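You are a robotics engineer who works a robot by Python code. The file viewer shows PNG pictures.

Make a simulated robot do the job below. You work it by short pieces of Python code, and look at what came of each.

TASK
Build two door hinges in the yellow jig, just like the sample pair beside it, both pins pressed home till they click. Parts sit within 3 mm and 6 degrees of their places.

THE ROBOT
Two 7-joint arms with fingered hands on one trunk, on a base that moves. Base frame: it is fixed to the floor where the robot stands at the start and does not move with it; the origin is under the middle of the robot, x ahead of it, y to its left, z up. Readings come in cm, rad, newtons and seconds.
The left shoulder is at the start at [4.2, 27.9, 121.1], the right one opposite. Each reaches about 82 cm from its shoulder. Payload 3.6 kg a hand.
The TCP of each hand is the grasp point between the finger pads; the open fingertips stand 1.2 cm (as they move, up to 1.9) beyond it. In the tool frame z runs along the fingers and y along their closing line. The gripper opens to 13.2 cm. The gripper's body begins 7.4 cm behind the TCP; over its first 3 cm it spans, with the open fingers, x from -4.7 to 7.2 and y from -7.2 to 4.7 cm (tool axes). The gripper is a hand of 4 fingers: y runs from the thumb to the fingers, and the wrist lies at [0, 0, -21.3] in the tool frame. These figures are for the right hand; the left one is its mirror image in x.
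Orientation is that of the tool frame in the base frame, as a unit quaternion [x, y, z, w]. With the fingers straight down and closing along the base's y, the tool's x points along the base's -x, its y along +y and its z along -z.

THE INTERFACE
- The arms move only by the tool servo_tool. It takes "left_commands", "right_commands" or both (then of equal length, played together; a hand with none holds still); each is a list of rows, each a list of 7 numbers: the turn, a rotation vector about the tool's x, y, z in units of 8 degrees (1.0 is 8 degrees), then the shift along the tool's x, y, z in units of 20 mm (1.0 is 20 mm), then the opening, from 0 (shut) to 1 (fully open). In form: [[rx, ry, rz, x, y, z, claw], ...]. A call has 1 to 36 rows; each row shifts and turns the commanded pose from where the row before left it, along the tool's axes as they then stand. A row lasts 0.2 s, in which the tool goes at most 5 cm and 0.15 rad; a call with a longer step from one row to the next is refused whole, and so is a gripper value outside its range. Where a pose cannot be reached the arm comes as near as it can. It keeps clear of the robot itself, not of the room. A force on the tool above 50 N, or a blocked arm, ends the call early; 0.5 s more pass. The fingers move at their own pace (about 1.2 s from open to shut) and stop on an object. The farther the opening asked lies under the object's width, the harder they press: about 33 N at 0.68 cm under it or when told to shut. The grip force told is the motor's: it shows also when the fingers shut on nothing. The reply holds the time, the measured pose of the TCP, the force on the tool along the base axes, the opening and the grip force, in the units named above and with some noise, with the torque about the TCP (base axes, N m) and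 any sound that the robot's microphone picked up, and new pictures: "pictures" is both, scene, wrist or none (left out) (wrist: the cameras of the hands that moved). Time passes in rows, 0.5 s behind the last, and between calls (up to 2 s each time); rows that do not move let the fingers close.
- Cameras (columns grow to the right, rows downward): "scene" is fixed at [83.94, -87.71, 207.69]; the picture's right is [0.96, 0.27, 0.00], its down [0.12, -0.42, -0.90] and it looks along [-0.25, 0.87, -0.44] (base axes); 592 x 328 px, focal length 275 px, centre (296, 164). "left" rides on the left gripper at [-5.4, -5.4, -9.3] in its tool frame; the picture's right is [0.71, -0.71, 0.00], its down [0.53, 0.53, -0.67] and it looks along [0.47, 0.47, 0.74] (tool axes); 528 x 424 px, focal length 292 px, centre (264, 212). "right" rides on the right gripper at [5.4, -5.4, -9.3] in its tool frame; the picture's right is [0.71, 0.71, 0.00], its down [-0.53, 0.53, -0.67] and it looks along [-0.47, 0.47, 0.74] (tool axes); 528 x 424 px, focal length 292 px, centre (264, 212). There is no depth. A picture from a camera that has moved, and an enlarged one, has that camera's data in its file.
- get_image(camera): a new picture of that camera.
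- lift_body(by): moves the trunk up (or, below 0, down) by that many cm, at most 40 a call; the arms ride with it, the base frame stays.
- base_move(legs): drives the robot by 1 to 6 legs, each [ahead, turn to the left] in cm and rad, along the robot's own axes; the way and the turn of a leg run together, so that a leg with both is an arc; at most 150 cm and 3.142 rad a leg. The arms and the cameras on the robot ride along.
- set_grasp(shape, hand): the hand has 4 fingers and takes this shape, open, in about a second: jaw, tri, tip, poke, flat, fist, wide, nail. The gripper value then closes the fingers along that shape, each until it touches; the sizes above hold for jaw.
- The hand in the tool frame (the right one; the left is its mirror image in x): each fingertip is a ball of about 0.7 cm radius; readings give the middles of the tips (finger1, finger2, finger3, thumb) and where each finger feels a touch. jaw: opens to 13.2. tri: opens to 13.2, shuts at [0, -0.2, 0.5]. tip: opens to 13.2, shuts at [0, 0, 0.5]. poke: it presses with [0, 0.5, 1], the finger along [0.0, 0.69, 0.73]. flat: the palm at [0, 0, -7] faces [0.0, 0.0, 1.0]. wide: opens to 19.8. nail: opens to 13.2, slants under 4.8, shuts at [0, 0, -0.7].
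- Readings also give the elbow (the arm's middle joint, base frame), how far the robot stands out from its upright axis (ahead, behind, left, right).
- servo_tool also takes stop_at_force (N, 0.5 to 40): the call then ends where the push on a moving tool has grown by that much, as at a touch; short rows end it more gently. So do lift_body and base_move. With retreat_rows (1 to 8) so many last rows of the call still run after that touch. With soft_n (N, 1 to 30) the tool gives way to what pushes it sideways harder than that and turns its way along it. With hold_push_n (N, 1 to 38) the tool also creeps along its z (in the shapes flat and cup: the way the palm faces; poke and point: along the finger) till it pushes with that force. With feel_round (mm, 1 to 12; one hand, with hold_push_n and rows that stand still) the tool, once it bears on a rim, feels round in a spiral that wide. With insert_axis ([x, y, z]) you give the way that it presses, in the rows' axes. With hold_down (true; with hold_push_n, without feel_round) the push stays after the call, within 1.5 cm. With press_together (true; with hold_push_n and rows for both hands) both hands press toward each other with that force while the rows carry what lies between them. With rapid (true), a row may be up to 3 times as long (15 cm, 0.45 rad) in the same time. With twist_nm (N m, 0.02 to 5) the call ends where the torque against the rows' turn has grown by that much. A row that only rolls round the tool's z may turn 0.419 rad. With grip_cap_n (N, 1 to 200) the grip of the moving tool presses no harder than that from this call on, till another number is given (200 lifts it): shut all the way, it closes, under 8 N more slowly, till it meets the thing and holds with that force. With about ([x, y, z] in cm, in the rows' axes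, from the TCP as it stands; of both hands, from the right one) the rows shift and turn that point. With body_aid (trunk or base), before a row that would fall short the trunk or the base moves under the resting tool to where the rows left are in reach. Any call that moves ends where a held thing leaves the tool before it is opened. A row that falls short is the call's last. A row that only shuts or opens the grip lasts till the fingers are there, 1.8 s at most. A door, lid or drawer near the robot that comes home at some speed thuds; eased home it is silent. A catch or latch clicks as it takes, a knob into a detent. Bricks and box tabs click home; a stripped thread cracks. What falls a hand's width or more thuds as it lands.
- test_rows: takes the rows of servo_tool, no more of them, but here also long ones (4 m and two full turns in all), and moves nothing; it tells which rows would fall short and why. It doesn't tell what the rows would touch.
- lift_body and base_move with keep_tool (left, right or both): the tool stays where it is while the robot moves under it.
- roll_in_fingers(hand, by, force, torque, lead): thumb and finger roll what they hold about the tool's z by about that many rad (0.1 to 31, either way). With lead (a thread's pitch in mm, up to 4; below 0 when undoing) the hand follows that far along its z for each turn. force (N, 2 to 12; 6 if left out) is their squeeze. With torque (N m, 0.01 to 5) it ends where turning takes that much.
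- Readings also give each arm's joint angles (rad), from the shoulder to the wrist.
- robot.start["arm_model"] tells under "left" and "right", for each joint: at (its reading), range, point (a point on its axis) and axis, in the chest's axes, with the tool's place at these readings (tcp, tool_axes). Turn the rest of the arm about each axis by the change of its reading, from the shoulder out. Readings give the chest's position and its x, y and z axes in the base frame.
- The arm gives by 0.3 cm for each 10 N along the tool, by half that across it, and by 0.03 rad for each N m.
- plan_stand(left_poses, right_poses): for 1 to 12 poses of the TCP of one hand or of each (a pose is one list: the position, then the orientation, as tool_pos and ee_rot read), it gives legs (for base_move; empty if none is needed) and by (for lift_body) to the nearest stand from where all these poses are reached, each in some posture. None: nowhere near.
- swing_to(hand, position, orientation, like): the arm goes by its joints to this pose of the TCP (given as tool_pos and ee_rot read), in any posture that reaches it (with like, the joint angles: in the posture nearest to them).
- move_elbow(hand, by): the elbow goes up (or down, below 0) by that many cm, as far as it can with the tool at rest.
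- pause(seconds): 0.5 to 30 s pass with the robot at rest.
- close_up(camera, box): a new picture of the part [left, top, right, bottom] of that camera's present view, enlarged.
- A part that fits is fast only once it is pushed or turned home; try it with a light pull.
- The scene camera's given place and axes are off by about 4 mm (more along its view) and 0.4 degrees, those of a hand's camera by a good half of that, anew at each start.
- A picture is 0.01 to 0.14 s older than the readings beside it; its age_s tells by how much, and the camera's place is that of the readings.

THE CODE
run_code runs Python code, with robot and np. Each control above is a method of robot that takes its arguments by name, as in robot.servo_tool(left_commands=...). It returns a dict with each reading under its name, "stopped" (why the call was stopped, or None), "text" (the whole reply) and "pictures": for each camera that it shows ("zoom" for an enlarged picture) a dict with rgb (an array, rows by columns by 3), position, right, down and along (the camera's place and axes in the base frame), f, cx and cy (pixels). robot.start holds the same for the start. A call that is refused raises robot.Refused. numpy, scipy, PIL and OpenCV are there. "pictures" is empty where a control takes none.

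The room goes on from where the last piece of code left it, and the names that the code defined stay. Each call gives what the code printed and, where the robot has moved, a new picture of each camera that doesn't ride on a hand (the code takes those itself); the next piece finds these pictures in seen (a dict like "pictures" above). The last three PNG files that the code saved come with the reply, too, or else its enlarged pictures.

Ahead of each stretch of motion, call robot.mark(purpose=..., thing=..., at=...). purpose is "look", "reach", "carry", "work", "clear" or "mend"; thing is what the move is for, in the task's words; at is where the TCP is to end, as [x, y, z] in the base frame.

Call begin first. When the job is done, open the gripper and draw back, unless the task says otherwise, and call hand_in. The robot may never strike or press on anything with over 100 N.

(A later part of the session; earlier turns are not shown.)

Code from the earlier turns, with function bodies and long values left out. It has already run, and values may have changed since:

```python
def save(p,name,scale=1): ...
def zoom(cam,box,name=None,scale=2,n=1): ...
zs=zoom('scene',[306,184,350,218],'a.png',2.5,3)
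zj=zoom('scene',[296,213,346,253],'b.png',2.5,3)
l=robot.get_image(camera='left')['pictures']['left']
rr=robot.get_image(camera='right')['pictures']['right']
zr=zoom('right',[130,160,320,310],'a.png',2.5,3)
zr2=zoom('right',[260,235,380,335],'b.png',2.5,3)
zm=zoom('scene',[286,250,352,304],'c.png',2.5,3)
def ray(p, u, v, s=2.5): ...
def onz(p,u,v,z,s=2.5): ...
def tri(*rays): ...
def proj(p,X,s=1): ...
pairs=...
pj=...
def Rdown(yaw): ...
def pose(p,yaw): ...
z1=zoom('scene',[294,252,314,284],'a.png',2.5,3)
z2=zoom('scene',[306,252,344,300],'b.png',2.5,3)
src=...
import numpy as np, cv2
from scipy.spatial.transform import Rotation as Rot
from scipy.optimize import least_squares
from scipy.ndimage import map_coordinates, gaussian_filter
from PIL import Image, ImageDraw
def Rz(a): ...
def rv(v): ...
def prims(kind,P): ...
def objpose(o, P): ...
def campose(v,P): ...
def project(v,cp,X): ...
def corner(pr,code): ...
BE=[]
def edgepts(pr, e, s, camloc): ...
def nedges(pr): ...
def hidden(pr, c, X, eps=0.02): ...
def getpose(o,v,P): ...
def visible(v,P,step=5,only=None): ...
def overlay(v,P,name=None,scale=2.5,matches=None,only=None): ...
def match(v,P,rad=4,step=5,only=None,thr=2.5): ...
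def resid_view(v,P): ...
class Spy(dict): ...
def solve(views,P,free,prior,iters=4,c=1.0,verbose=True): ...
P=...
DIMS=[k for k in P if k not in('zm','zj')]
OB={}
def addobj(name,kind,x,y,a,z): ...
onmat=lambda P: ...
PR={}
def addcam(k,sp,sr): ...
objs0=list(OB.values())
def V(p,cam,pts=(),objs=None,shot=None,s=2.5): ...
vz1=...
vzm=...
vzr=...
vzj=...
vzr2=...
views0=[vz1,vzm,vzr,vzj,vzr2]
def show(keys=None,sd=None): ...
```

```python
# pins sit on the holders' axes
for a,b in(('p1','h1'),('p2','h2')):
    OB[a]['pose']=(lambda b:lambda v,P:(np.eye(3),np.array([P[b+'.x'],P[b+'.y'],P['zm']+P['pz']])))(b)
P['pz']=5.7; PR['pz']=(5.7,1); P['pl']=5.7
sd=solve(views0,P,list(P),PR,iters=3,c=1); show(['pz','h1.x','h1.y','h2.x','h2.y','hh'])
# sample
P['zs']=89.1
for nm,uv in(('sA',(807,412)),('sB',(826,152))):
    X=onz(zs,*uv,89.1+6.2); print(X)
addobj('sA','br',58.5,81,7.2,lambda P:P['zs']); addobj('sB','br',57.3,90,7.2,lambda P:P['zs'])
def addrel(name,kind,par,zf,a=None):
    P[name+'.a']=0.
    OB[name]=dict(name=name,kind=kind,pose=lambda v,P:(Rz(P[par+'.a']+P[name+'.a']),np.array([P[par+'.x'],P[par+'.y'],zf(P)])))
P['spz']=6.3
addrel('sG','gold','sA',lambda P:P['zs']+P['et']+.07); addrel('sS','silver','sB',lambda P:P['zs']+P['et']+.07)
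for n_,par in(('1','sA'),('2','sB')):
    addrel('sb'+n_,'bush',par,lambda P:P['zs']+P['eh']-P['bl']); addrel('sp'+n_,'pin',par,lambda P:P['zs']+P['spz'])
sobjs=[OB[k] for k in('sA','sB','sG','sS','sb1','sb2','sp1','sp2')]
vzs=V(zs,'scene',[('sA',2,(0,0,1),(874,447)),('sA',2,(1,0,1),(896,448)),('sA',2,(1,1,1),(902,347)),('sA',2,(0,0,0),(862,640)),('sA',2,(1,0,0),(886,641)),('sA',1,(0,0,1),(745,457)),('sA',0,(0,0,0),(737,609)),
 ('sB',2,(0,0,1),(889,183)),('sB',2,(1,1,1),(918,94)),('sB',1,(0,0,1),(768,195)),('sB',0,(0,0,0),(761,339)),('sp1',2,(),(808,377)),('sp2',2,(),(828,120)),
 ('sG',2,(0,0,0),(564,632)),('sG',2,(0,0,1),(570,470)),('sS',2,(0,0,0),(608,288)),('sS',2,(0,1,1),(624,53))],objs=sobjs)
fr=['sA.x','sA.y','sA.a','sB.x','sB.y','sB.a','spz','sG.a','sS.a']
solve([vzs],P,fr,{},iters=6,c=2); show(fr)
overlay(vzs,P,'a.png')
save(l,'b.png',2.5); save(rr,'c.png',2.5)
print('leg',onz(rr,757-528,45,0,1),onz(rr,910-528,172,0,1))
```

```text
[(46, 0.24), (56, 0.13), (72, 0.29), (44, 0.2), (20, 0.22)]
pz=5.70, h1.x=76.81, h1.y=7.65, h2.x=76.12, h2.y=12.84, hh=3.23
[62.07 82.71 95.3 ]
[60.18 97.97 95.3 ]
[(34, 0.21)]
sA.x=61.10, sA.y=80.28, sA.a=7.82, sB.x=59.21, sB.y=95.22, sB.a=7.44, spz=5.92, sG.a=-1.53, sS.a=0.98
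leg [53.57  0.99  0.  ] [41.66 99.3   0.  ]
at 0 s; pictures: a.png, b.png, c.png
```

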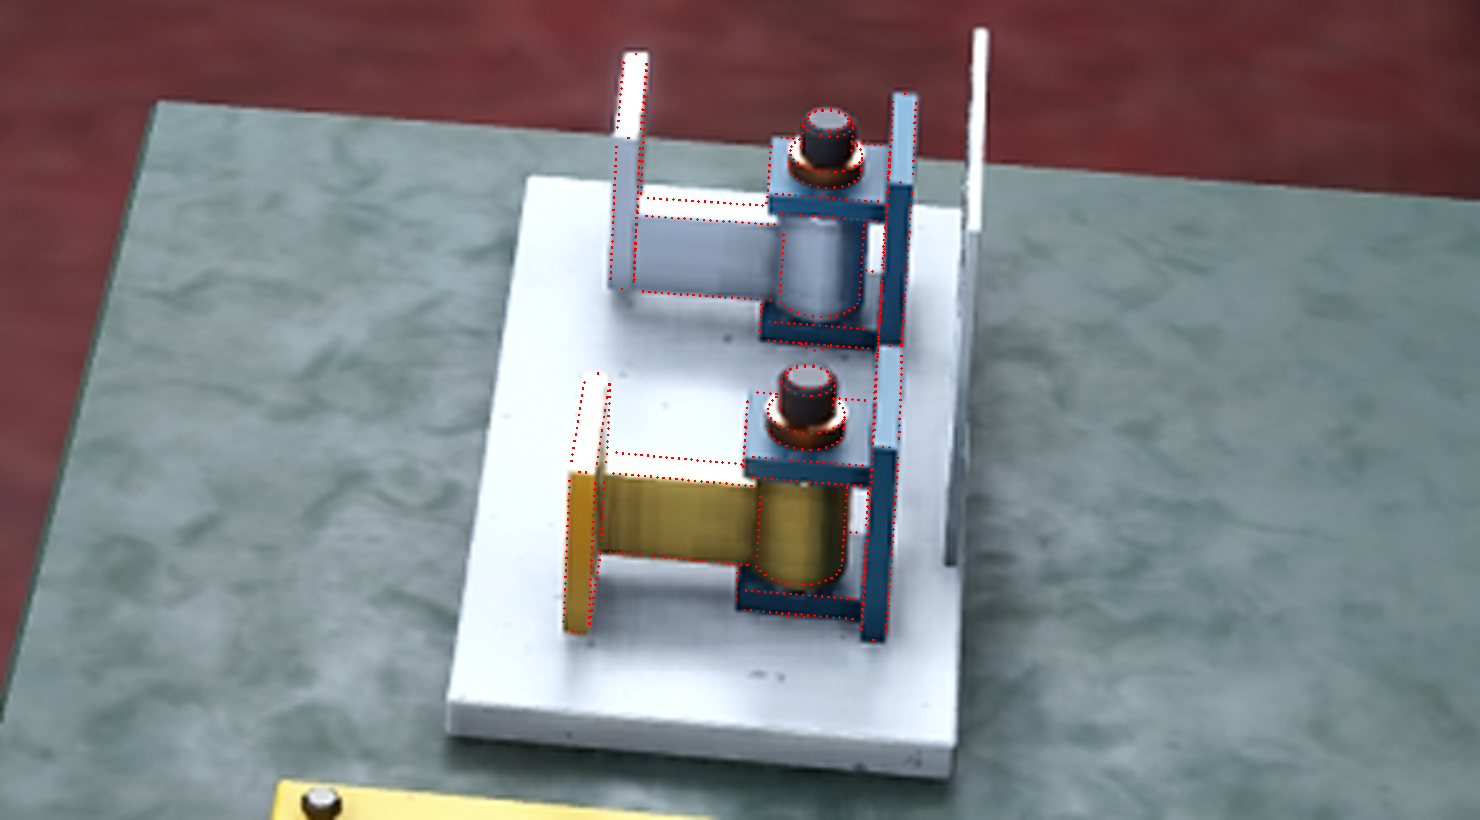

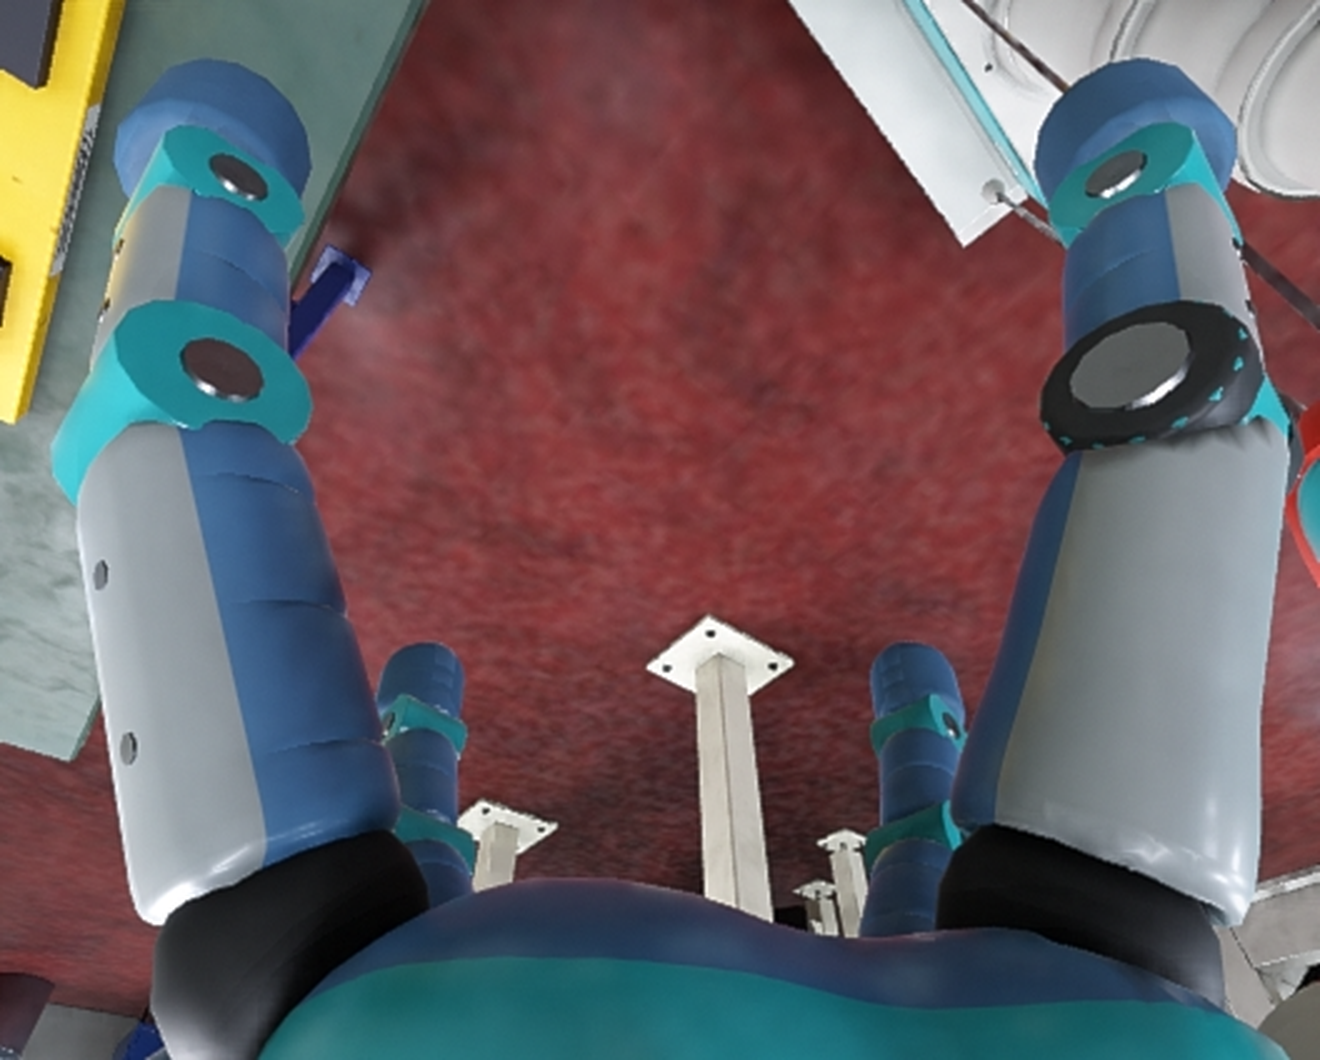

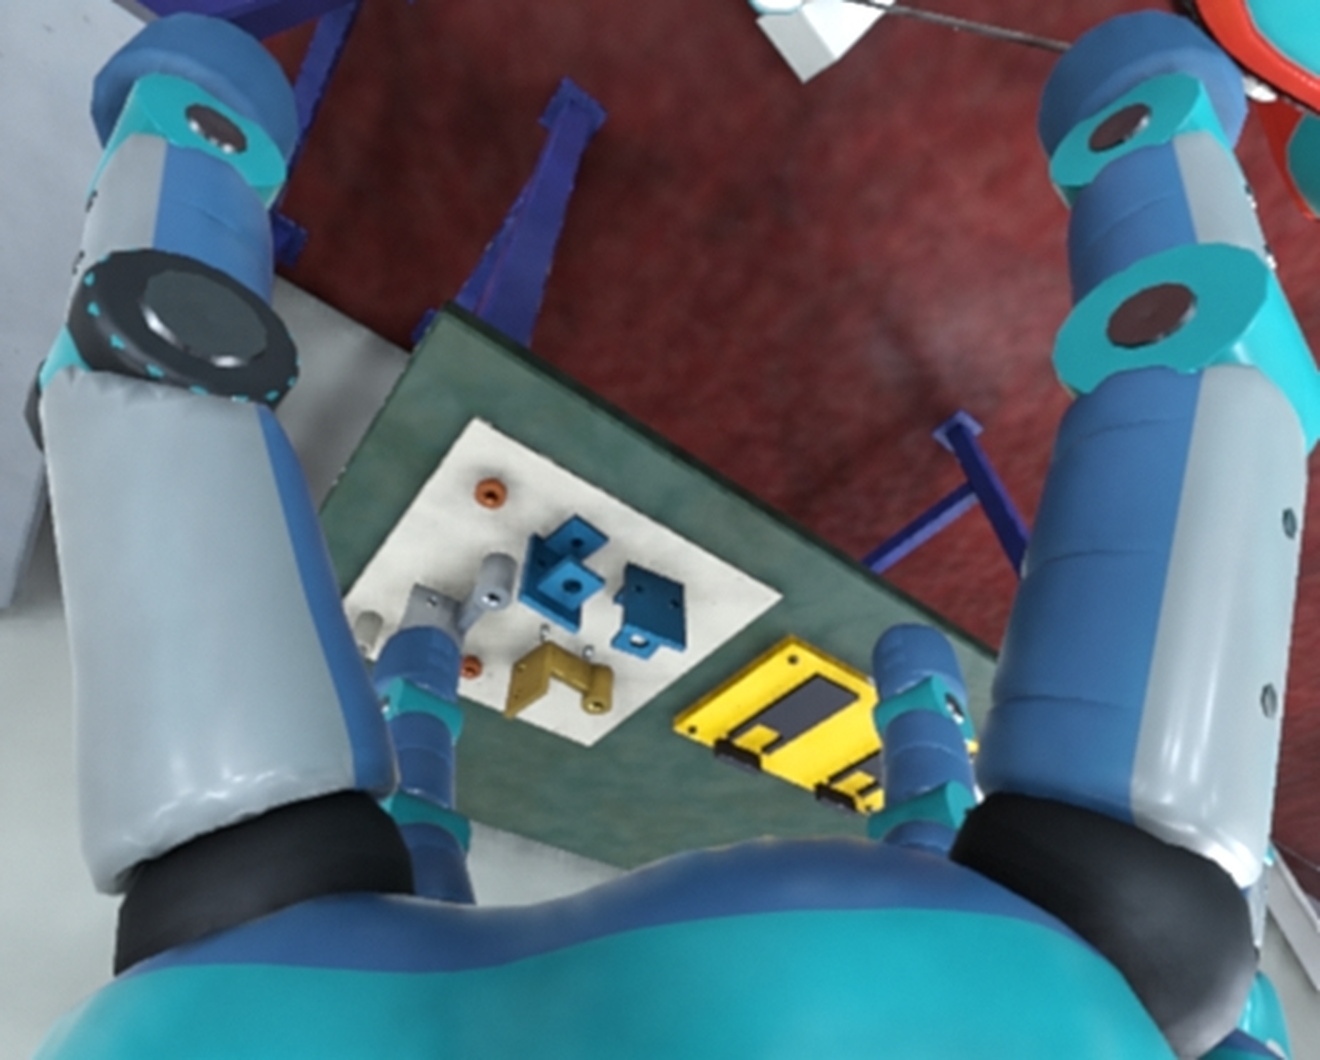

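```python
print('base corner',onz(l,963,246,12),onz(l,963,246,20),onz(rr,803,82,12))
AM=robot.start['arm_model']
def fk(q,side='left',allj=False):
    m=AM[side]; R=np.eye(3); t=np.zeros(3); pts=[]
    for i in range(7):
        p=np.array(m['point'][i]); a=np.array(m['axis'][i]); a=a/np.linalg.norm(a)
        pts.append(R@p+t)
        Ri=rv(a*(q[i]-m['at'][i])); t=t+R@(p-Ri@p); R=R@Ri
    out=(R@np.array(m['tcp'])+t, R@np.array(m['tool_axes']).T)
    return out+(pts,) if allj else out
rng=np.array(AM['left']['range']); mid=rng.mean(1); half=(rng[:,1]-rng[:,0])/2
def ik(pc,Rc,q0):
    def f(q):
        p,R=fk(q); return np.r_[(p-pc),30*Rot.from_matrix(R.T@Rc).as_rotvec(),0.15*((q-mid)/half)**3,0.02*(q-q0)]
    s=least_squares(f,np.clip(q0,rng[:,0]+1e-3,rng[:,1]-1e-3),bounds=(rng[:,0],rng[:,1]))
    return s.x,np.linalg.norm(s.fun[:6])
TG=[('B',[56.8,22.2,93.6],14),('st1',[64,45.6,94.8],187),('A',[56.6,14.2,93.6],180),('st2',[62,60.5,94.8],187),('S',[69.8,10.5,93],144),('st2',[52,61,94.8],-38),('G',[70.5,21,93],44),('st1',[54,43,94.8],-38),('b1',[56.6,6.2,90],7),('b2',[75.2,17.3,90],-20),('p1',[76.8,7.6,95.3],-38),('p1u',[76.8,7.6,103],-38),('st2u',[61.5,60.5,104],-38)]
for a,th in((20,0),(18,-.2),(20,-.2),(17,-.3)):
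    bx,by=(a*np.sin(th)/th,a*(1-np.cos(th))/th) if th else (a,0)
    Rc=Rz(th)@np.array(robot.start['chest axes']).T; tc=np.array([bx+.34,by,119.67]); q=np.array(AM['left']['at']); print('base',a,th); 
    for nm,p,y in TG:
        q0=q.copy(); q0[6]=np.radians(y-55)
        q,e=ik(Rc.T@(np.array(p)-tc),Rc.T@Rdown(y).as_matrix(),q0); print('  ',nm,q,round(e,2),Rc@fk(q,allj=True)[2][3]+tc)
```

```text
base corner [-22.95  22.05  12.  ] [-18.47  22.27  20.  ] [24.68 20.73 12.  ]
base 20 0
   B [ 1.41  1.1  -1.53  2.15 -1.65  1.27  0.02] 0.0 [ 47.81  48.32 123.53]
   st1 [ 1.25  1.48 -1.45  1.71 -1.46  1.25  2.17] 0.0 [ 38.27  55.58 124.89]
   A [ 1.02  0.71 -0.99  2.06 -1.87  1.77  3.  ] 0.0 [ 49.88  41.93 109.91]
   st2 [ 1.02  1.58 -1.3   1.37 -1.36  1.27  1.68] 0.0 [ 34.33  57.36 124.04]
   S [ 1.58  0.6  -1.63  1.43 -1.43  1.24  2.05] 0.0 [ 54.99  33.72 123.25]
   st2 [ 0.7   1.89 -1.14  1.72 -1.29  1.1  -2.23] 0.0 [ 26.02  58.22 128.57]
   G [ 1.48  0.85 -1.58  1.53 -1.48  1.26  0.15] 0.0 [ 52.25  41.78 122.84]
   st1 [ 1.    1.7  -1.24  2.14 -1.56  1.21 -1.54] 0.0 [ 31.32  57.95 126.09]
   b1 [ 1.55  0.57 -1.65  1.88 -1.65  1.2   0.18] 0.0 [ 55.15  33.08 121.95]
   b2 [ 1.47  0.63 -1.59  1.19 -1.45  1.25 -1.09] 0.0 [ 54.57  35.6  120.07]
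   p1 [ 1.62  0.37 -1.6   0.91 -1.33  1.34 -1.41] 0.0 [ 55.6   26.43 122.37]
   p1u [ 1.77  0.42 -1.63  0.93 -1.2   1.43 -1.42] 0.0 [ 55.11  26.51 127.42]
   st2u [ 1.3   1.68 -1.41  1.4  -1.3   1.45 -2.25] 0.0 [ 32.89  57.12 128.12]
base 18 -0.2
   B [ 1.18  1.42 -1.36  2.29 -1.69  1.29  0.02] 0.0 [ 47.88  48.46 123.16]
   st1 [ 0.87  1.77 -1.2   1.78 -1.4   1.18  2.1 ] 0.0 [ 38.28  53.63 126.72]
   A [ 0.72  0.87 -0.69  2.22 -1.92  1.91  3.  ] 0.0 [ 50.05  41.06 106.27]
   st2 [ 0.43  1.83 -0.91  1.37 -1.18  1.16  1.57] 0.0 [ 35.72  54.49 126.68]
   S [ 1.46  0.93 -1.57  1.65 -1.51  1.26  2.14] 0.0 [ 57.1   35.01 123.06]
   st2 [ 0.74  2.12 -1.5   1.7  -1.06  0.89 -2.45] 0.0 [ 29.74  53.58 133.06]
   G [ 1.36  1.18 -1.53  1.72 -1.52  1.25  0.2 ] 0.0 [ 53.29  42.44 123.33]
   st1 [ 0.56  2.04 -1.04  2.19 -1.43  0.96 -1.66] 0.0 [ 32.43  53.51 132.28]
   b1 [ 1.43  0.86 -1.61  2.06 -1.72  1.23  0.27] 0.0 [ 57.68  33.34 121.31]
   b2 [ 1.36  0.97 -1.55  1.43 -1.5   1.23 -1.  ] 0.0 [ 56.33  37.08 120.78]
   p1 [ 1.55  0.74 -1.6   1.24 -1.37  1.31 -1.27] 0.0 [ 58.55  28.94 123.59]
   p1u [ 1.71  0.79 -1.64  1.25 -1.25  1.39 -1.29] 0.0 [ 57.83  29.03 128.62]
   st2u [ 0.86  1.96 -1.18  1.4  -1.15  1.35 -2.37] 0.0 [ 33.81  53.91 130.58]
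base 20 -0.2
   B [ 1.13  1.44 -1.32  2.37 -1.72  1.3   0.07] 0.0 [ 49.09  48.93 122.88]
   st1 [ 0.76  1.83 -1.11  1.85 -1.4   1.14  2.11] 0.0 [ 38.7   53.79 127.57]
   A [ 0.63  0.8  -0.6   2.28 -1.96  2.01  3.  ] 0.29 [ 50.5   40.33 103.51]
   st2 [ 0.28  1.9  -0.84  1.44 -1.12  1.09  1.55] 0.0 [ 36.54  54.19 128.35]
   S [ 1.45  0.96 -1.56  1.74 -1.54  1.26  2.21] 0.0 [ 58.73  35.77 123.11]
   st2 [ 0.77  2.17 -1.57  1.75 -1.05  0.86 -2.47] 0.0 [ 30.48  53.13 133.79]
   G [ 1.35  1.22 -1.52  1.81 -1.54  1.24  0.25] 0.0 [ 54.5   43.29 123.52]
   st1 [ 0.59  2.1  -1.12  2.25 -1.44  0.91 -1.66] 0.0 [ 33.17  52.96 133.54]
   b1 [ 1.43  0.86 -1.62  2.13 -1.75  1.23  0.34] 0.0 [ 59.65  33.18 121.32]
   b2 [ 1.35  1.01 -1.55  1.53 -1.53  1.22 -0.94] 0.0 [ 57.72  38.19 121.07]
   p1 [ 1.55  0.79 -1.6   1.36 -1.4   1.29 -1.19] 0.0 [ 60.27  30.15 124.06]
   p1u [ 1.71  0.84 -1.64  1.37 -1.26  1.37 -1.22] 0.0 [ 59.45  30.25 129.14]
   st2u [ 0.88  2.03 -1.24  1.47 -1.12  1.3  -2.39] 0.0 [ 34.12  53.63 131.71]
base 17 -0.3
   B [ 0.93  1.57 -1.15  2.35 -1.69  1.3   0.  ] 0.0 [ 47.33  48.3  123.08]
   st1 [ 0.52  1.92 -0.97  1.78 -1.29  1.07  2.03] 0.0 [ 38.91  51.48 129.31]
   A [ 0.57  0.96 -0.54  2.29 -1.91  1.92  3.  ] 0.01 [ 50.06  40.92 105.82]
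   st2 [-0.54  1.61  0.28  1.31 -1.43  1.36  1.58] 0.0 [ 34.28  54.37 121.82]
   S [ 1.34  1.09 -1.45  1.74 -1.57  1.3   2.17] 0.0 [ 57.62  35.66 121.89]
   st2 [ 0.8   2.2  -1.7   1.67 -0.94  0.83 -2.57] 0.0 [ 31.59  51.26 134.18]
   G [ 1.28  1.34 -1.48  1.79 -1.53  1.23  0.2 ] 0.0 [ 53.41  42.39 123.68]
   st1 [ 0.66  2.18 -1.29  2.2  -1.37  0.84 -1.75] 0.0 [ 33.34  50.65 134.86]
   b1 [ 1.37  1.   -1.58  2.15 -1.76  1.24  0.3 ] 0.0 [ 58.57  33.31 121.26]
   b2 [ 1.29  1.13 -1.51  1.52 -1.52  1.22 -0.98] 0.0 [ 56.8   37.37 121.11]
   p1 [ 1.5   0.92 -1.58  1.36 -1.4   1.3  -1.23] 0.0 [ 59.52  29.64 123.89]
   p1u [ 1.67  0.97 -1.63  1.37 -1.27  1.38 -1.25] 0.0 [ 58.74  29.76 128.79]
   st2u [ 0.89  2.08 -1.37  1.39 -1.04  1.27 -2.47] 0.0 [ 34.92  51.52 132.43]
at 0 s; pictures: none, as the robot has not moved
```

```python
robot.mark(purpose='reach',thing='first blue hinge bracket',at=[56.8,22.2,93.6])
r=robot.base_move(legs=[[19,-0.1]]); print(r['text']); last=r
l=robot.get_image(camera='left')['pictures']['left']; rr=robot.get_image(camera='right')['pictures']['right']
overlay(V(l,'left'),P,'a.png'); overlay(V(rr,'right'),P,'b.png');
```

```text
clock: 2.1
left_tool_pos: [55.61, 26.39, 113.85]
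left_ee_rot: [0.048, 0.999, 0.0, 0.0]
left_ft_force: [1.0, -0.2, -0.2]
left_torque: [-0.04, -0.01, -0.01]
left_gripper_width: 13.2
left_grasp_force: 0.0
left_shape: jaw
left_fingertips: [[-7.31, 0.02, 0.45], [-0.03, 7.28, 0.49], [7.33, -0.07, 0.55], [0.02, -7.31, 0.46]]
left_joint angles: [1.176, 1.339, -0.585, 2.182, -1.223, 1.925, -0.391]
left_elbow: [45.07, 51.24, 124.49]
right_tool_pos: [46.94, -7.52, 122.69]
right_ee_rot: [0.048, 0.999, 0.001, 0.0]
right_ft_force: [-1.0, -0.2, -0.7]
right_torque: [0.0, 0.03, -0.01]
right_gripper_width: 13.18
right_grasp_force: 0.1
right_shape: jaw
right_fingertips: [[7.17, -0.01, 0.45], [0.02, 7.17, 0.5], [-7.2, 0.02, 0.56], [0.03, -7.26, 0.5]]
right_joint angles: [1.845, 0.574, -0.855, 1.878, 2.047, -1.902, 0.274]
right_elbow: [49.22, -34.34, 133.46]
trunk travel left (down, up): [-47.5, 20.1]
robot x, y, heading: [18.99, -0.54, -0.096]
stands out: [41.9, 25.1, 61.1, 37.1]
chest position: [19.28, -0.77, 119.7]
chest axes: [[0.9952, -0.0963, -0.0148], [0.0963, 0.9954, 0.0001], [0.0147, -0.0015, 0.9999]]
at 2 s; pictures: scene, a.png, b.png
```

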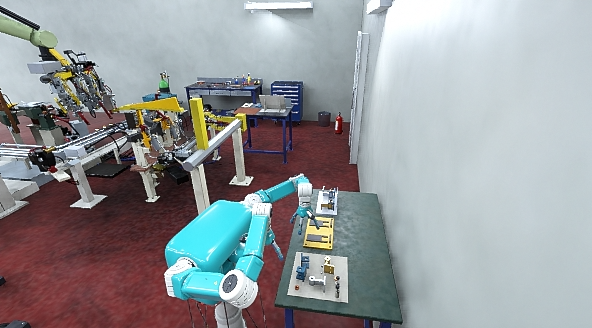

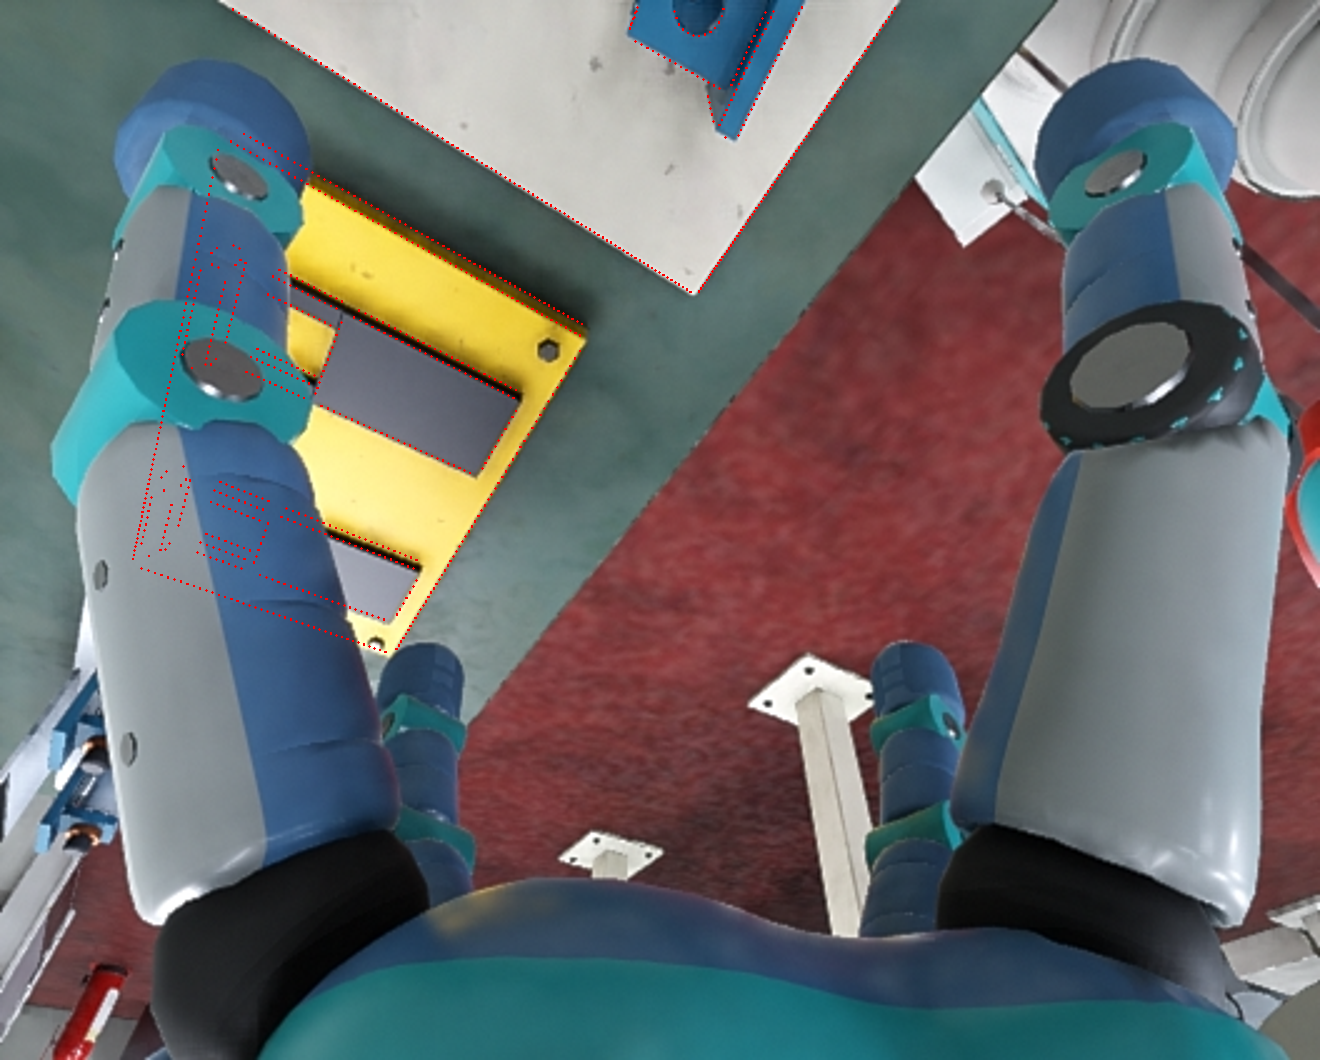

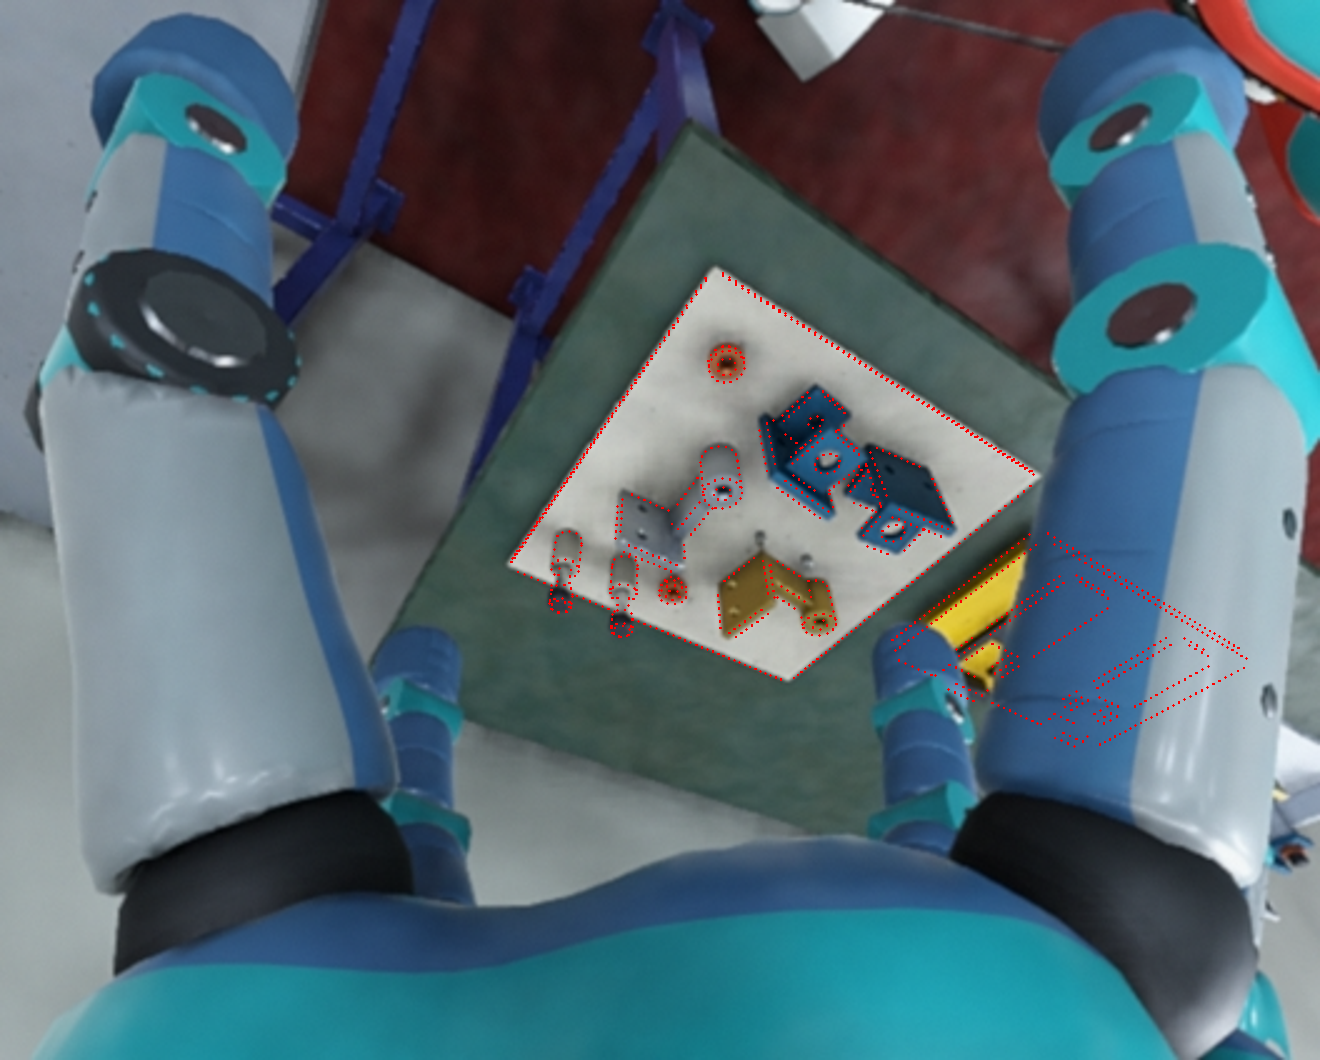

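```python
def polymask(p,polys,s=2.5):
    H,W=p['rgb'].shape[:2]; m=np.zeros((H,W),np.uint8); k=p['f']/292.1
    for pl in polys:
        q=(np.array(pl,float)/s-[264,212])*k+[p['cx'],p['cy']]
        cv2.fillPoly(m,[np.round(q).astype(np.int32)],1)
    return m>0
openpoly=[[(70,0),(290,0),(325,150),(325,480),(410,620),(480,620),(490,820),(860,820),(860,620),(970,610),(1025,400),(1025,0),(1320,0),(1320,1060),(20,1060),(20,400)]]
nshot=[0]
def newshot(sp=.04,sr=.06):
    nshot[0]+=1; k='s%d'%nshot[0]; addcam(k,sp,np.radians(sr)); return k
def grab(cam,boxes,shot=None,objs=None,polys=None,sig=1.):
    out=[]
    for b in boxes:
        p=robot.get_image(camera=cam)['pictures'][cam] if b is None else robot.close_up(camera=cam,box=[int(x) for x in b])['pictures']['zoom']
        v=V(p,cam,objs=objs,shot=shot); v['sig']=sig
        if polys is not None: v['mask']=polymask(p,polys)
        out.append(v)
    return out
s0=newshot(); s1=newshot(); s2=newshot()
vzr['shot']=vzr2['shot']=s0; vzr['mask']=polymask(zr,openpoly); vzr2['mask']=polymask(zr2,openpoly)
vR=grab('right',[[195,100,425,285],[205,165,305,265],[290,145,390,260]],s1,polys=openpoly)
vL=grab('left',[[90,0,370,225],[110,110,260,270],[240,0,330,72]],s2,polys=openpoly)
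vz2=V(z2,'scene')
for v in views0+[vzs]: v['psig']=3.
VIEWS=views0+[vz2]+vR+vL
P['phh']=1.25; P['pz']=5.7
for k in DIMS: PR[k]=(P[k],.3)
PR['hw0']=(0,.01); PR['pl']=(5.7,.01)
FREE=lambda:[k for k in P if k[:2] not in('sA','sB','sG','sS','sb','sp','zs')]
for rad in(5,3,2):
    for v in VIEWS: v['M']=match(v,P,rad=rad)
    sd=solve(VIEWS,P,FREE(),PR,iters=2,c=rad/4)
show([k for k in FREE() if not(k[0]=='s' and k[1].isdigit())])
print({k:round(sd[k],3) for k in('zm','zj','B.x','B.y','left.0','left.1','left.2')})
overlay(vR[1],P,'a.png'); overlay(vL[0],P,'b.png'); overlay(vR[2],P,'c.png');
```

```text
[(963, 0.37), (1059, 0.32), (1138, 0.32), (765, 0.21), (692, 0.27), (1054, 0.34), (1115, 0.79), (953, 1.36), (1082, 1.12), (527, 0.17), (341, 0.18), (420, 0.46)]
[(980, 0.26), (1072, 0.26), (1120, 0.25), (773, 0.19), (695, 0.23), (1065, 0.27), (1119, 0.26), (995, 0.36), (1105, 0.24), (522, 0.14), (338, 0.15), (420, 0.17)]
[(988, 0.24), (1136, 0.2), (1121, 0.22), (772, 0.19), (698, 0.21), (1122, 0.21), (1120, 0.21), (984, 0.2), (1096, 0.19), (522, 0.12), (339, 0.13), (418, 0.17)]
ef=1.79, ep=2.04, ew=1.78, et=0.77, eh=5.61, pt=0.76, pw=2.79, ph=7.00, r1=0.84, r2=0.52, rb=1.50, hb=3.83, L=6.03, wt=0.55, hw0=0.00, hw=2.98, lt=0.76, l0=0.58, l1=4.80, lh=5.80, rh=0.66, bs=0.65, bl=0.76, bf=1.19, bh=1.46, bi=0.63, hr=1.10, hh=3.40, pr=0.48, pl=5.70, phr=0.86, phh=1.13, phr2=0.80, mw=30.02, ml=30.07, mt=0.04, jw=17.46, jl=30.01, jt=1.21, jy1=7.58, jy2=22.64, jx0=1.29, jx1=10.65, jx2=14.45, jpw=2.98, jph=0.77, jri=1.90, jx3=15.40, jx4=16.56, jsw=2.94, jsh=2.13, zm=88.51, zj=89.31, mat.x=52.72, mat.y=1.55, mat.a=7.07, jig.x=51.96, jig.y=36.32, jig.a=7.07, A.x=56.06, A.y=14.02, A.a=-0.49, B.x=57.25, B.y=22.14, B.a=194.03, S.x=63.17, S.y=11.53, S.a=188.27, G.x=68.35, G.y=27.19, G.a=89.48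, b1.x=56.57, b1.y=6.03, b2.x=75.24, b2.y=17.18, h1.x=76.76, h1.y=7.38, h2.x=76.12, h2.y=12.56, pz=6.22, p1.x=77.00, p1.y=8.00, p2.x=76.50, p2.y=13.00, scene.0=-0.07, scene.1=0.40, scene.2=-0.50, scene.3=-0.16, scene.4=-0.32, scene.5=0.32, right.0=0.06, right.1=0.05, right.2=-0.03, right.3=-0.01, right.4=0.00, right.5=0.22, left.0=-0.01, left.1=0.04, left.2=-0.00, left.3=0.12, left.4=0.19, left.5=0.11
{'zm': np.float64(0.2), 'zj': np.float64(0.2), 'B.x': np.float64(0.183), 'B.y': np.float64(0.186), 'left.0': np.float64(0.183), 'left.1': np.float64(0.173), 'left.2': np.float64(0.181)}
at 2 s; pictures: a.png, b.png, c.png
```

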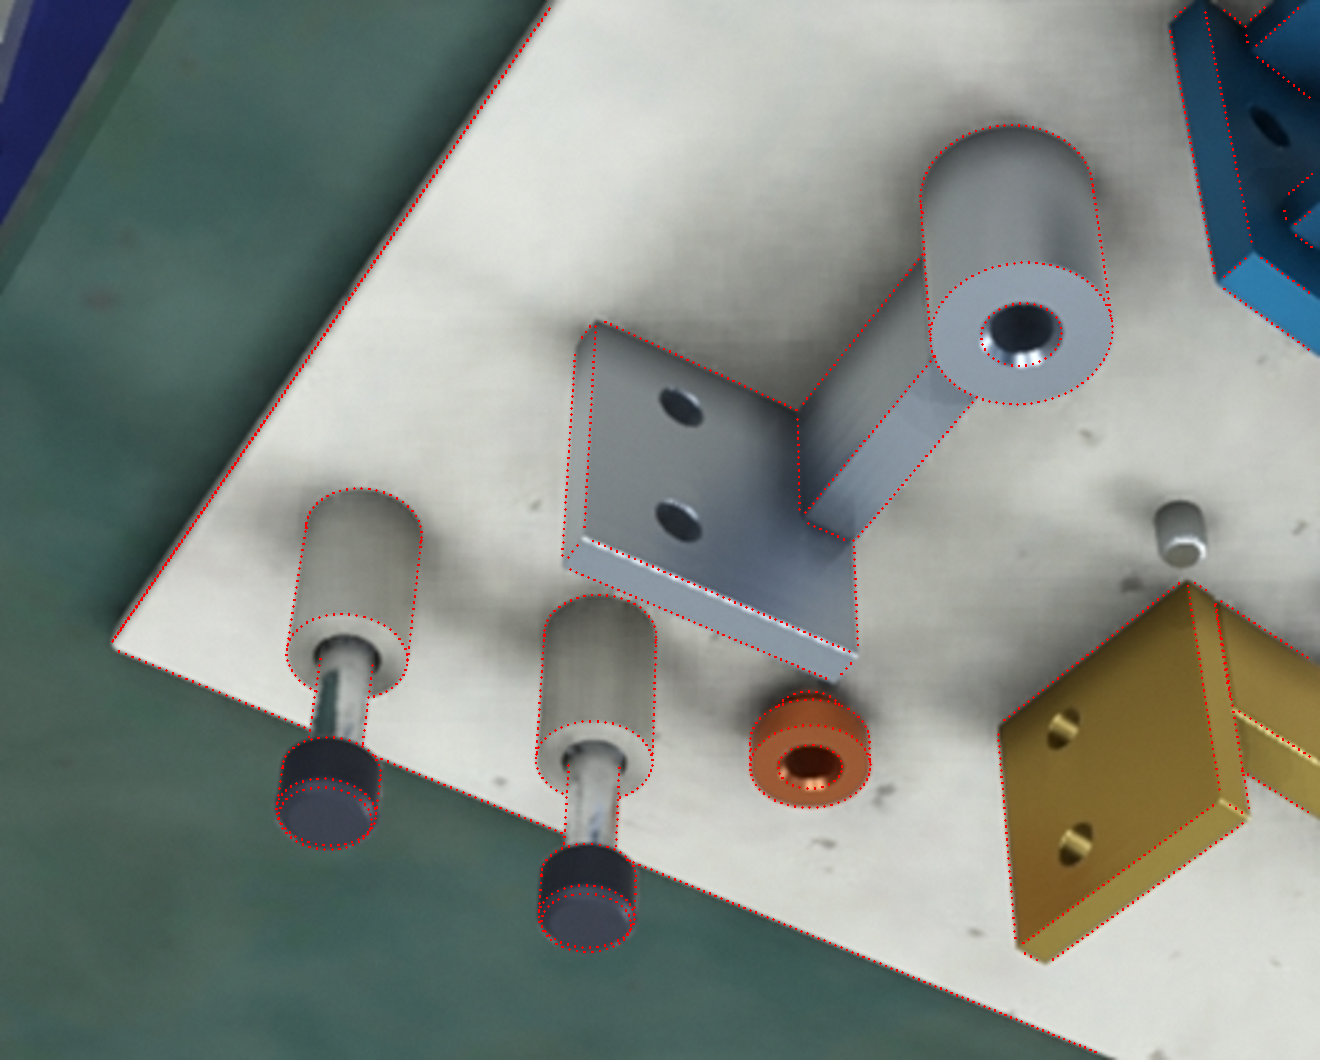

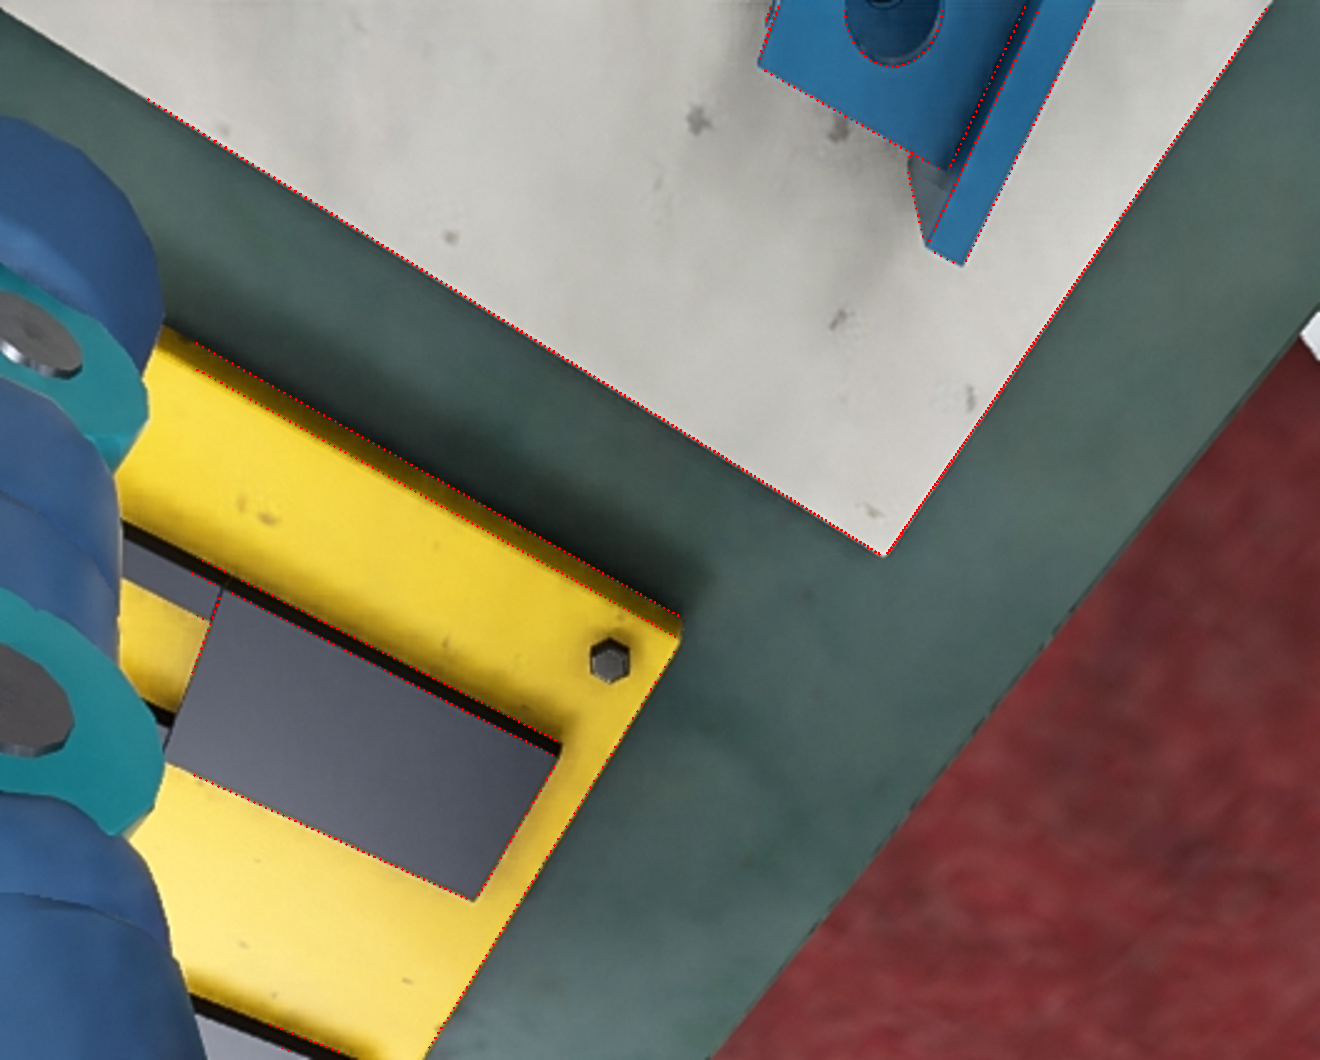

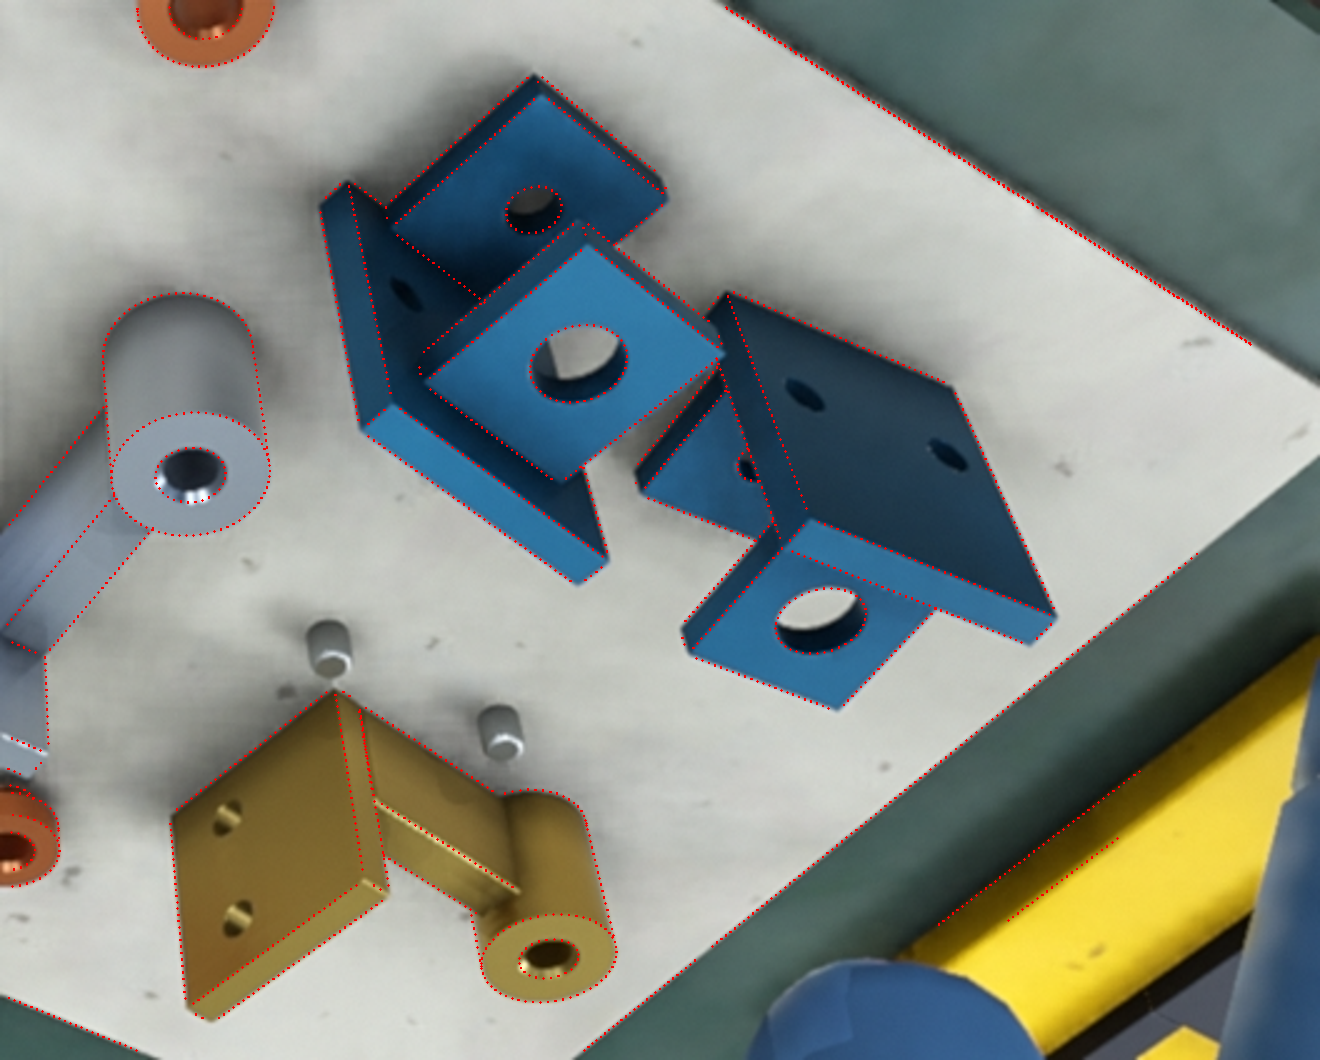

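```python
from scipy.spatial.transform import Slerp
def cur(r=None):
    r=r or last; return np.array(r['left_tool_pos'],float),Rot.from_quat(r['left_ee_rot'])
YAW=[-5.5]
def yawof(R):
    M=(R*Rot.from_quat([0,1,0,0]).inv()).as_matrix(); a=np.degrees(np.arctan2(M[1,0]-M[0,1],M[0,0]+M[1,1]))
    return a+360*np.round((YAW[0]-a)/360)
def tiltof(R): return (R*Rdown(yawof(R)).inv()).as_rotvec()
def torows(poses,p,R,claws):
    rows=[]
    for (p1,R1),c in zip(poses,claws):
        rows.append([float(x) for x in np.r_[(R.inv()*R1).as_rotvec()/np.radians(8),R.inv().apply(p1-p)/2.,np.clip(c,0,1)]]); p,R=p1,R1
    return rows
def plan(wps,yaw=None,claw=None,tilt=None,vmax=3.6,wmax=8.3,blend=3.,yspan=(0,1),cspan=(0,.6),nmin=1,start=None,ease=True):
    # rounded polyline through wps; yaw (deg), tilt (base rotvec) and claw blend over the given part of the way
    p0,R0=start or cur(); y0=yawof(R0); t0=tiltof(R0); yaw=y0 if yaw is None else yaw; tilt=np.zeros(3) if tilt is None else np.array(tilt)
    W=[p0]+[np.array(w,float) for w in wps]; pts=[W[0]]
    for i in range(1,len(W)-1):
        a,b,c=W[i-1],W[i],W[i+1]; la,lc=np.linalg.norm(a-b),np.linalg.norm(c-b)
        bl=blend[i-1] if hasattr(blend,'__len__') else blend
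        A=b+(a-b)/la*min(bl,la*(.5 if i>1 else .9)); C=b+(c-b)/lc*min(bl,lc*(.5 if i<len(W)-2 else .9))
        pts+=[(1-t)**2*A+2*t*(1-t)*b+t*t*C for t in np.linspace(0,1,12)]
    pts=np.array(pts+[W[-1]]); d=np.r_[0,np.cumsum(np.linalg.norm(np.diff(pts,axis=0),axis=1))]+np.arange(len(pts))*1e-9
    s=np.linspace(0,1,1001); X=np.stack([np.interp(s*d[-1],d,pts[:,i]) for i in range(3)],1)
    f=np.clip((s-yspan[0])/(yspan[1]-yspan[0]),0,1); Y=y0+(yaw-y0)*f
    cost=np.maximum(np.linalg.norm(np.diff(X,axis=0),axis=1)/vmax,np.hypot(np.diff(Y),np.degrees(np.linalg.norm(tilt-t0))*np.diff(f))/wmax)+1e-9; T=np.r_[0,np.cumsum(cost)]
    n=max(nmin,int(np.ceil(T[-1]))); 
    while True:
        w=np.minimum(1,np.minimum((np.arange(n)+1)/2.5,(n-np.arange(n))/3.)) if ease else np.ones(n)
        if w.sum()/w.max()>=T[-1]: break
        n+=1
    sk=np.interp(np.cumsum(w)/w.sum()*T[-1],T,s)
    poses=[(np.array([np.interp(k,s,X[:,i]) for i in range(3)]),Rot.from_rotvec(t0+(tilt-t0)*np.interp(k,s,f))*Rdown(np.interp(k,s,Y))) for k in sk]
    c0=CLAW[0]; c1=c0 if claw is None else claw
    cl=c0+(c1-c0)*np.clip((sk-cspan[0])/(cspan[1]-cspan[0]),0,1)
    return torows(poses,p0,R0,cl),yaw
CLAW=[1.0]; LOG=[]
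def brief(r):
    p,R=cur(r); print('t',r['clock'],'stopped',r['stopped'],'| pos',p,'yaw %.2f'%yawof(R),'tilt',np.degrees(tiltof(R))[:2],'| F',r['left_ft_force'],'T',r['left_torque'],'| w',r['left_gripper_width'],'grip',r['left_grasp_force'])
    print('   tips',r['left_fingertips'],'q',r['left_joint angles'])
    std=('clock','left_tool_pos','left_ee_rot','left_ft_force','left_torque','left_gripper_width','left_grasp_force','left_shape','left_fingertips','left_joint angles','left_elbow','right_','trunk travel','robot x','stands out','chest ')
    for ln in r['text'].split('\n'):
        if not ln.startswith(std): print('   >',ln)
def run(rows,yaw=None,**kw):
    global last
    for i in range(0,len(rows),36):
        r=robot.servo_tool(left_commands=rows[i:i+36],**kw); last=r; LOG.append(r)
        if r['stopped']: break
    CLAW[0]=rows[-1][6]
    if yaw is not None: YAW[0]=yaw
    brief(r); return r
def loc(name,v):
    R,t=objpose(OB[name],P); return R@np.array(v,float)+t
gB=loc('B',[.5,0,5.21+.5]); print(gB)
rows,y=plan([gB+[0,0,9],gB+[0,0,4.2]],yaw=np.degrees(P['B.a'])-180,claw=6.0/13.2,yspan=(0,.8))
print(len(rows),robot.test_rows(left_commands=rows)['text'])
robot.mark(purpose='reach',thing='first blue hinge bracket',at=[float(x) for x in gB])
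run(rows,y)
l=robot.get_image(camera='left')['pictures']['left']; overlay(V(l,'left'),P,'a.png')
zz=zoom('scene',[280,215,345,290],'b.png',2.5)
```

```text
[56.76 22.02 94.22]
7 every row is in reach
left fingertips at the last pose, as now bent (base frame): [[63.7, 23.8, 98.0], [54.9, 29.1, 98.0], [49.6, 20.3, 98.0], [58.4, 15.0, 98.0]]
t 4.6 stopped None | pos [56.6  21.96 98.54] yaw 13.89 tilt [0.09 0.24] | F [0.5, 0.3, -0.2] T [0.0, 0.0, 0.01] | w 5.9 grip 0.0
   tips [[-3.59, 0.04, 0.52], [-0.04, 3.65, 0.5], [3.56, -0.03, 0.52], [0.06, -3.67, 0.71]] q [1.03, 1.189, -0.955, 2.243, -1.637, 1.625, 0.01]
   > left joints allow a turn about the tool's z of: [2.967, -2.967]
at 5 s; pictures: scene, a.png, b.png
```

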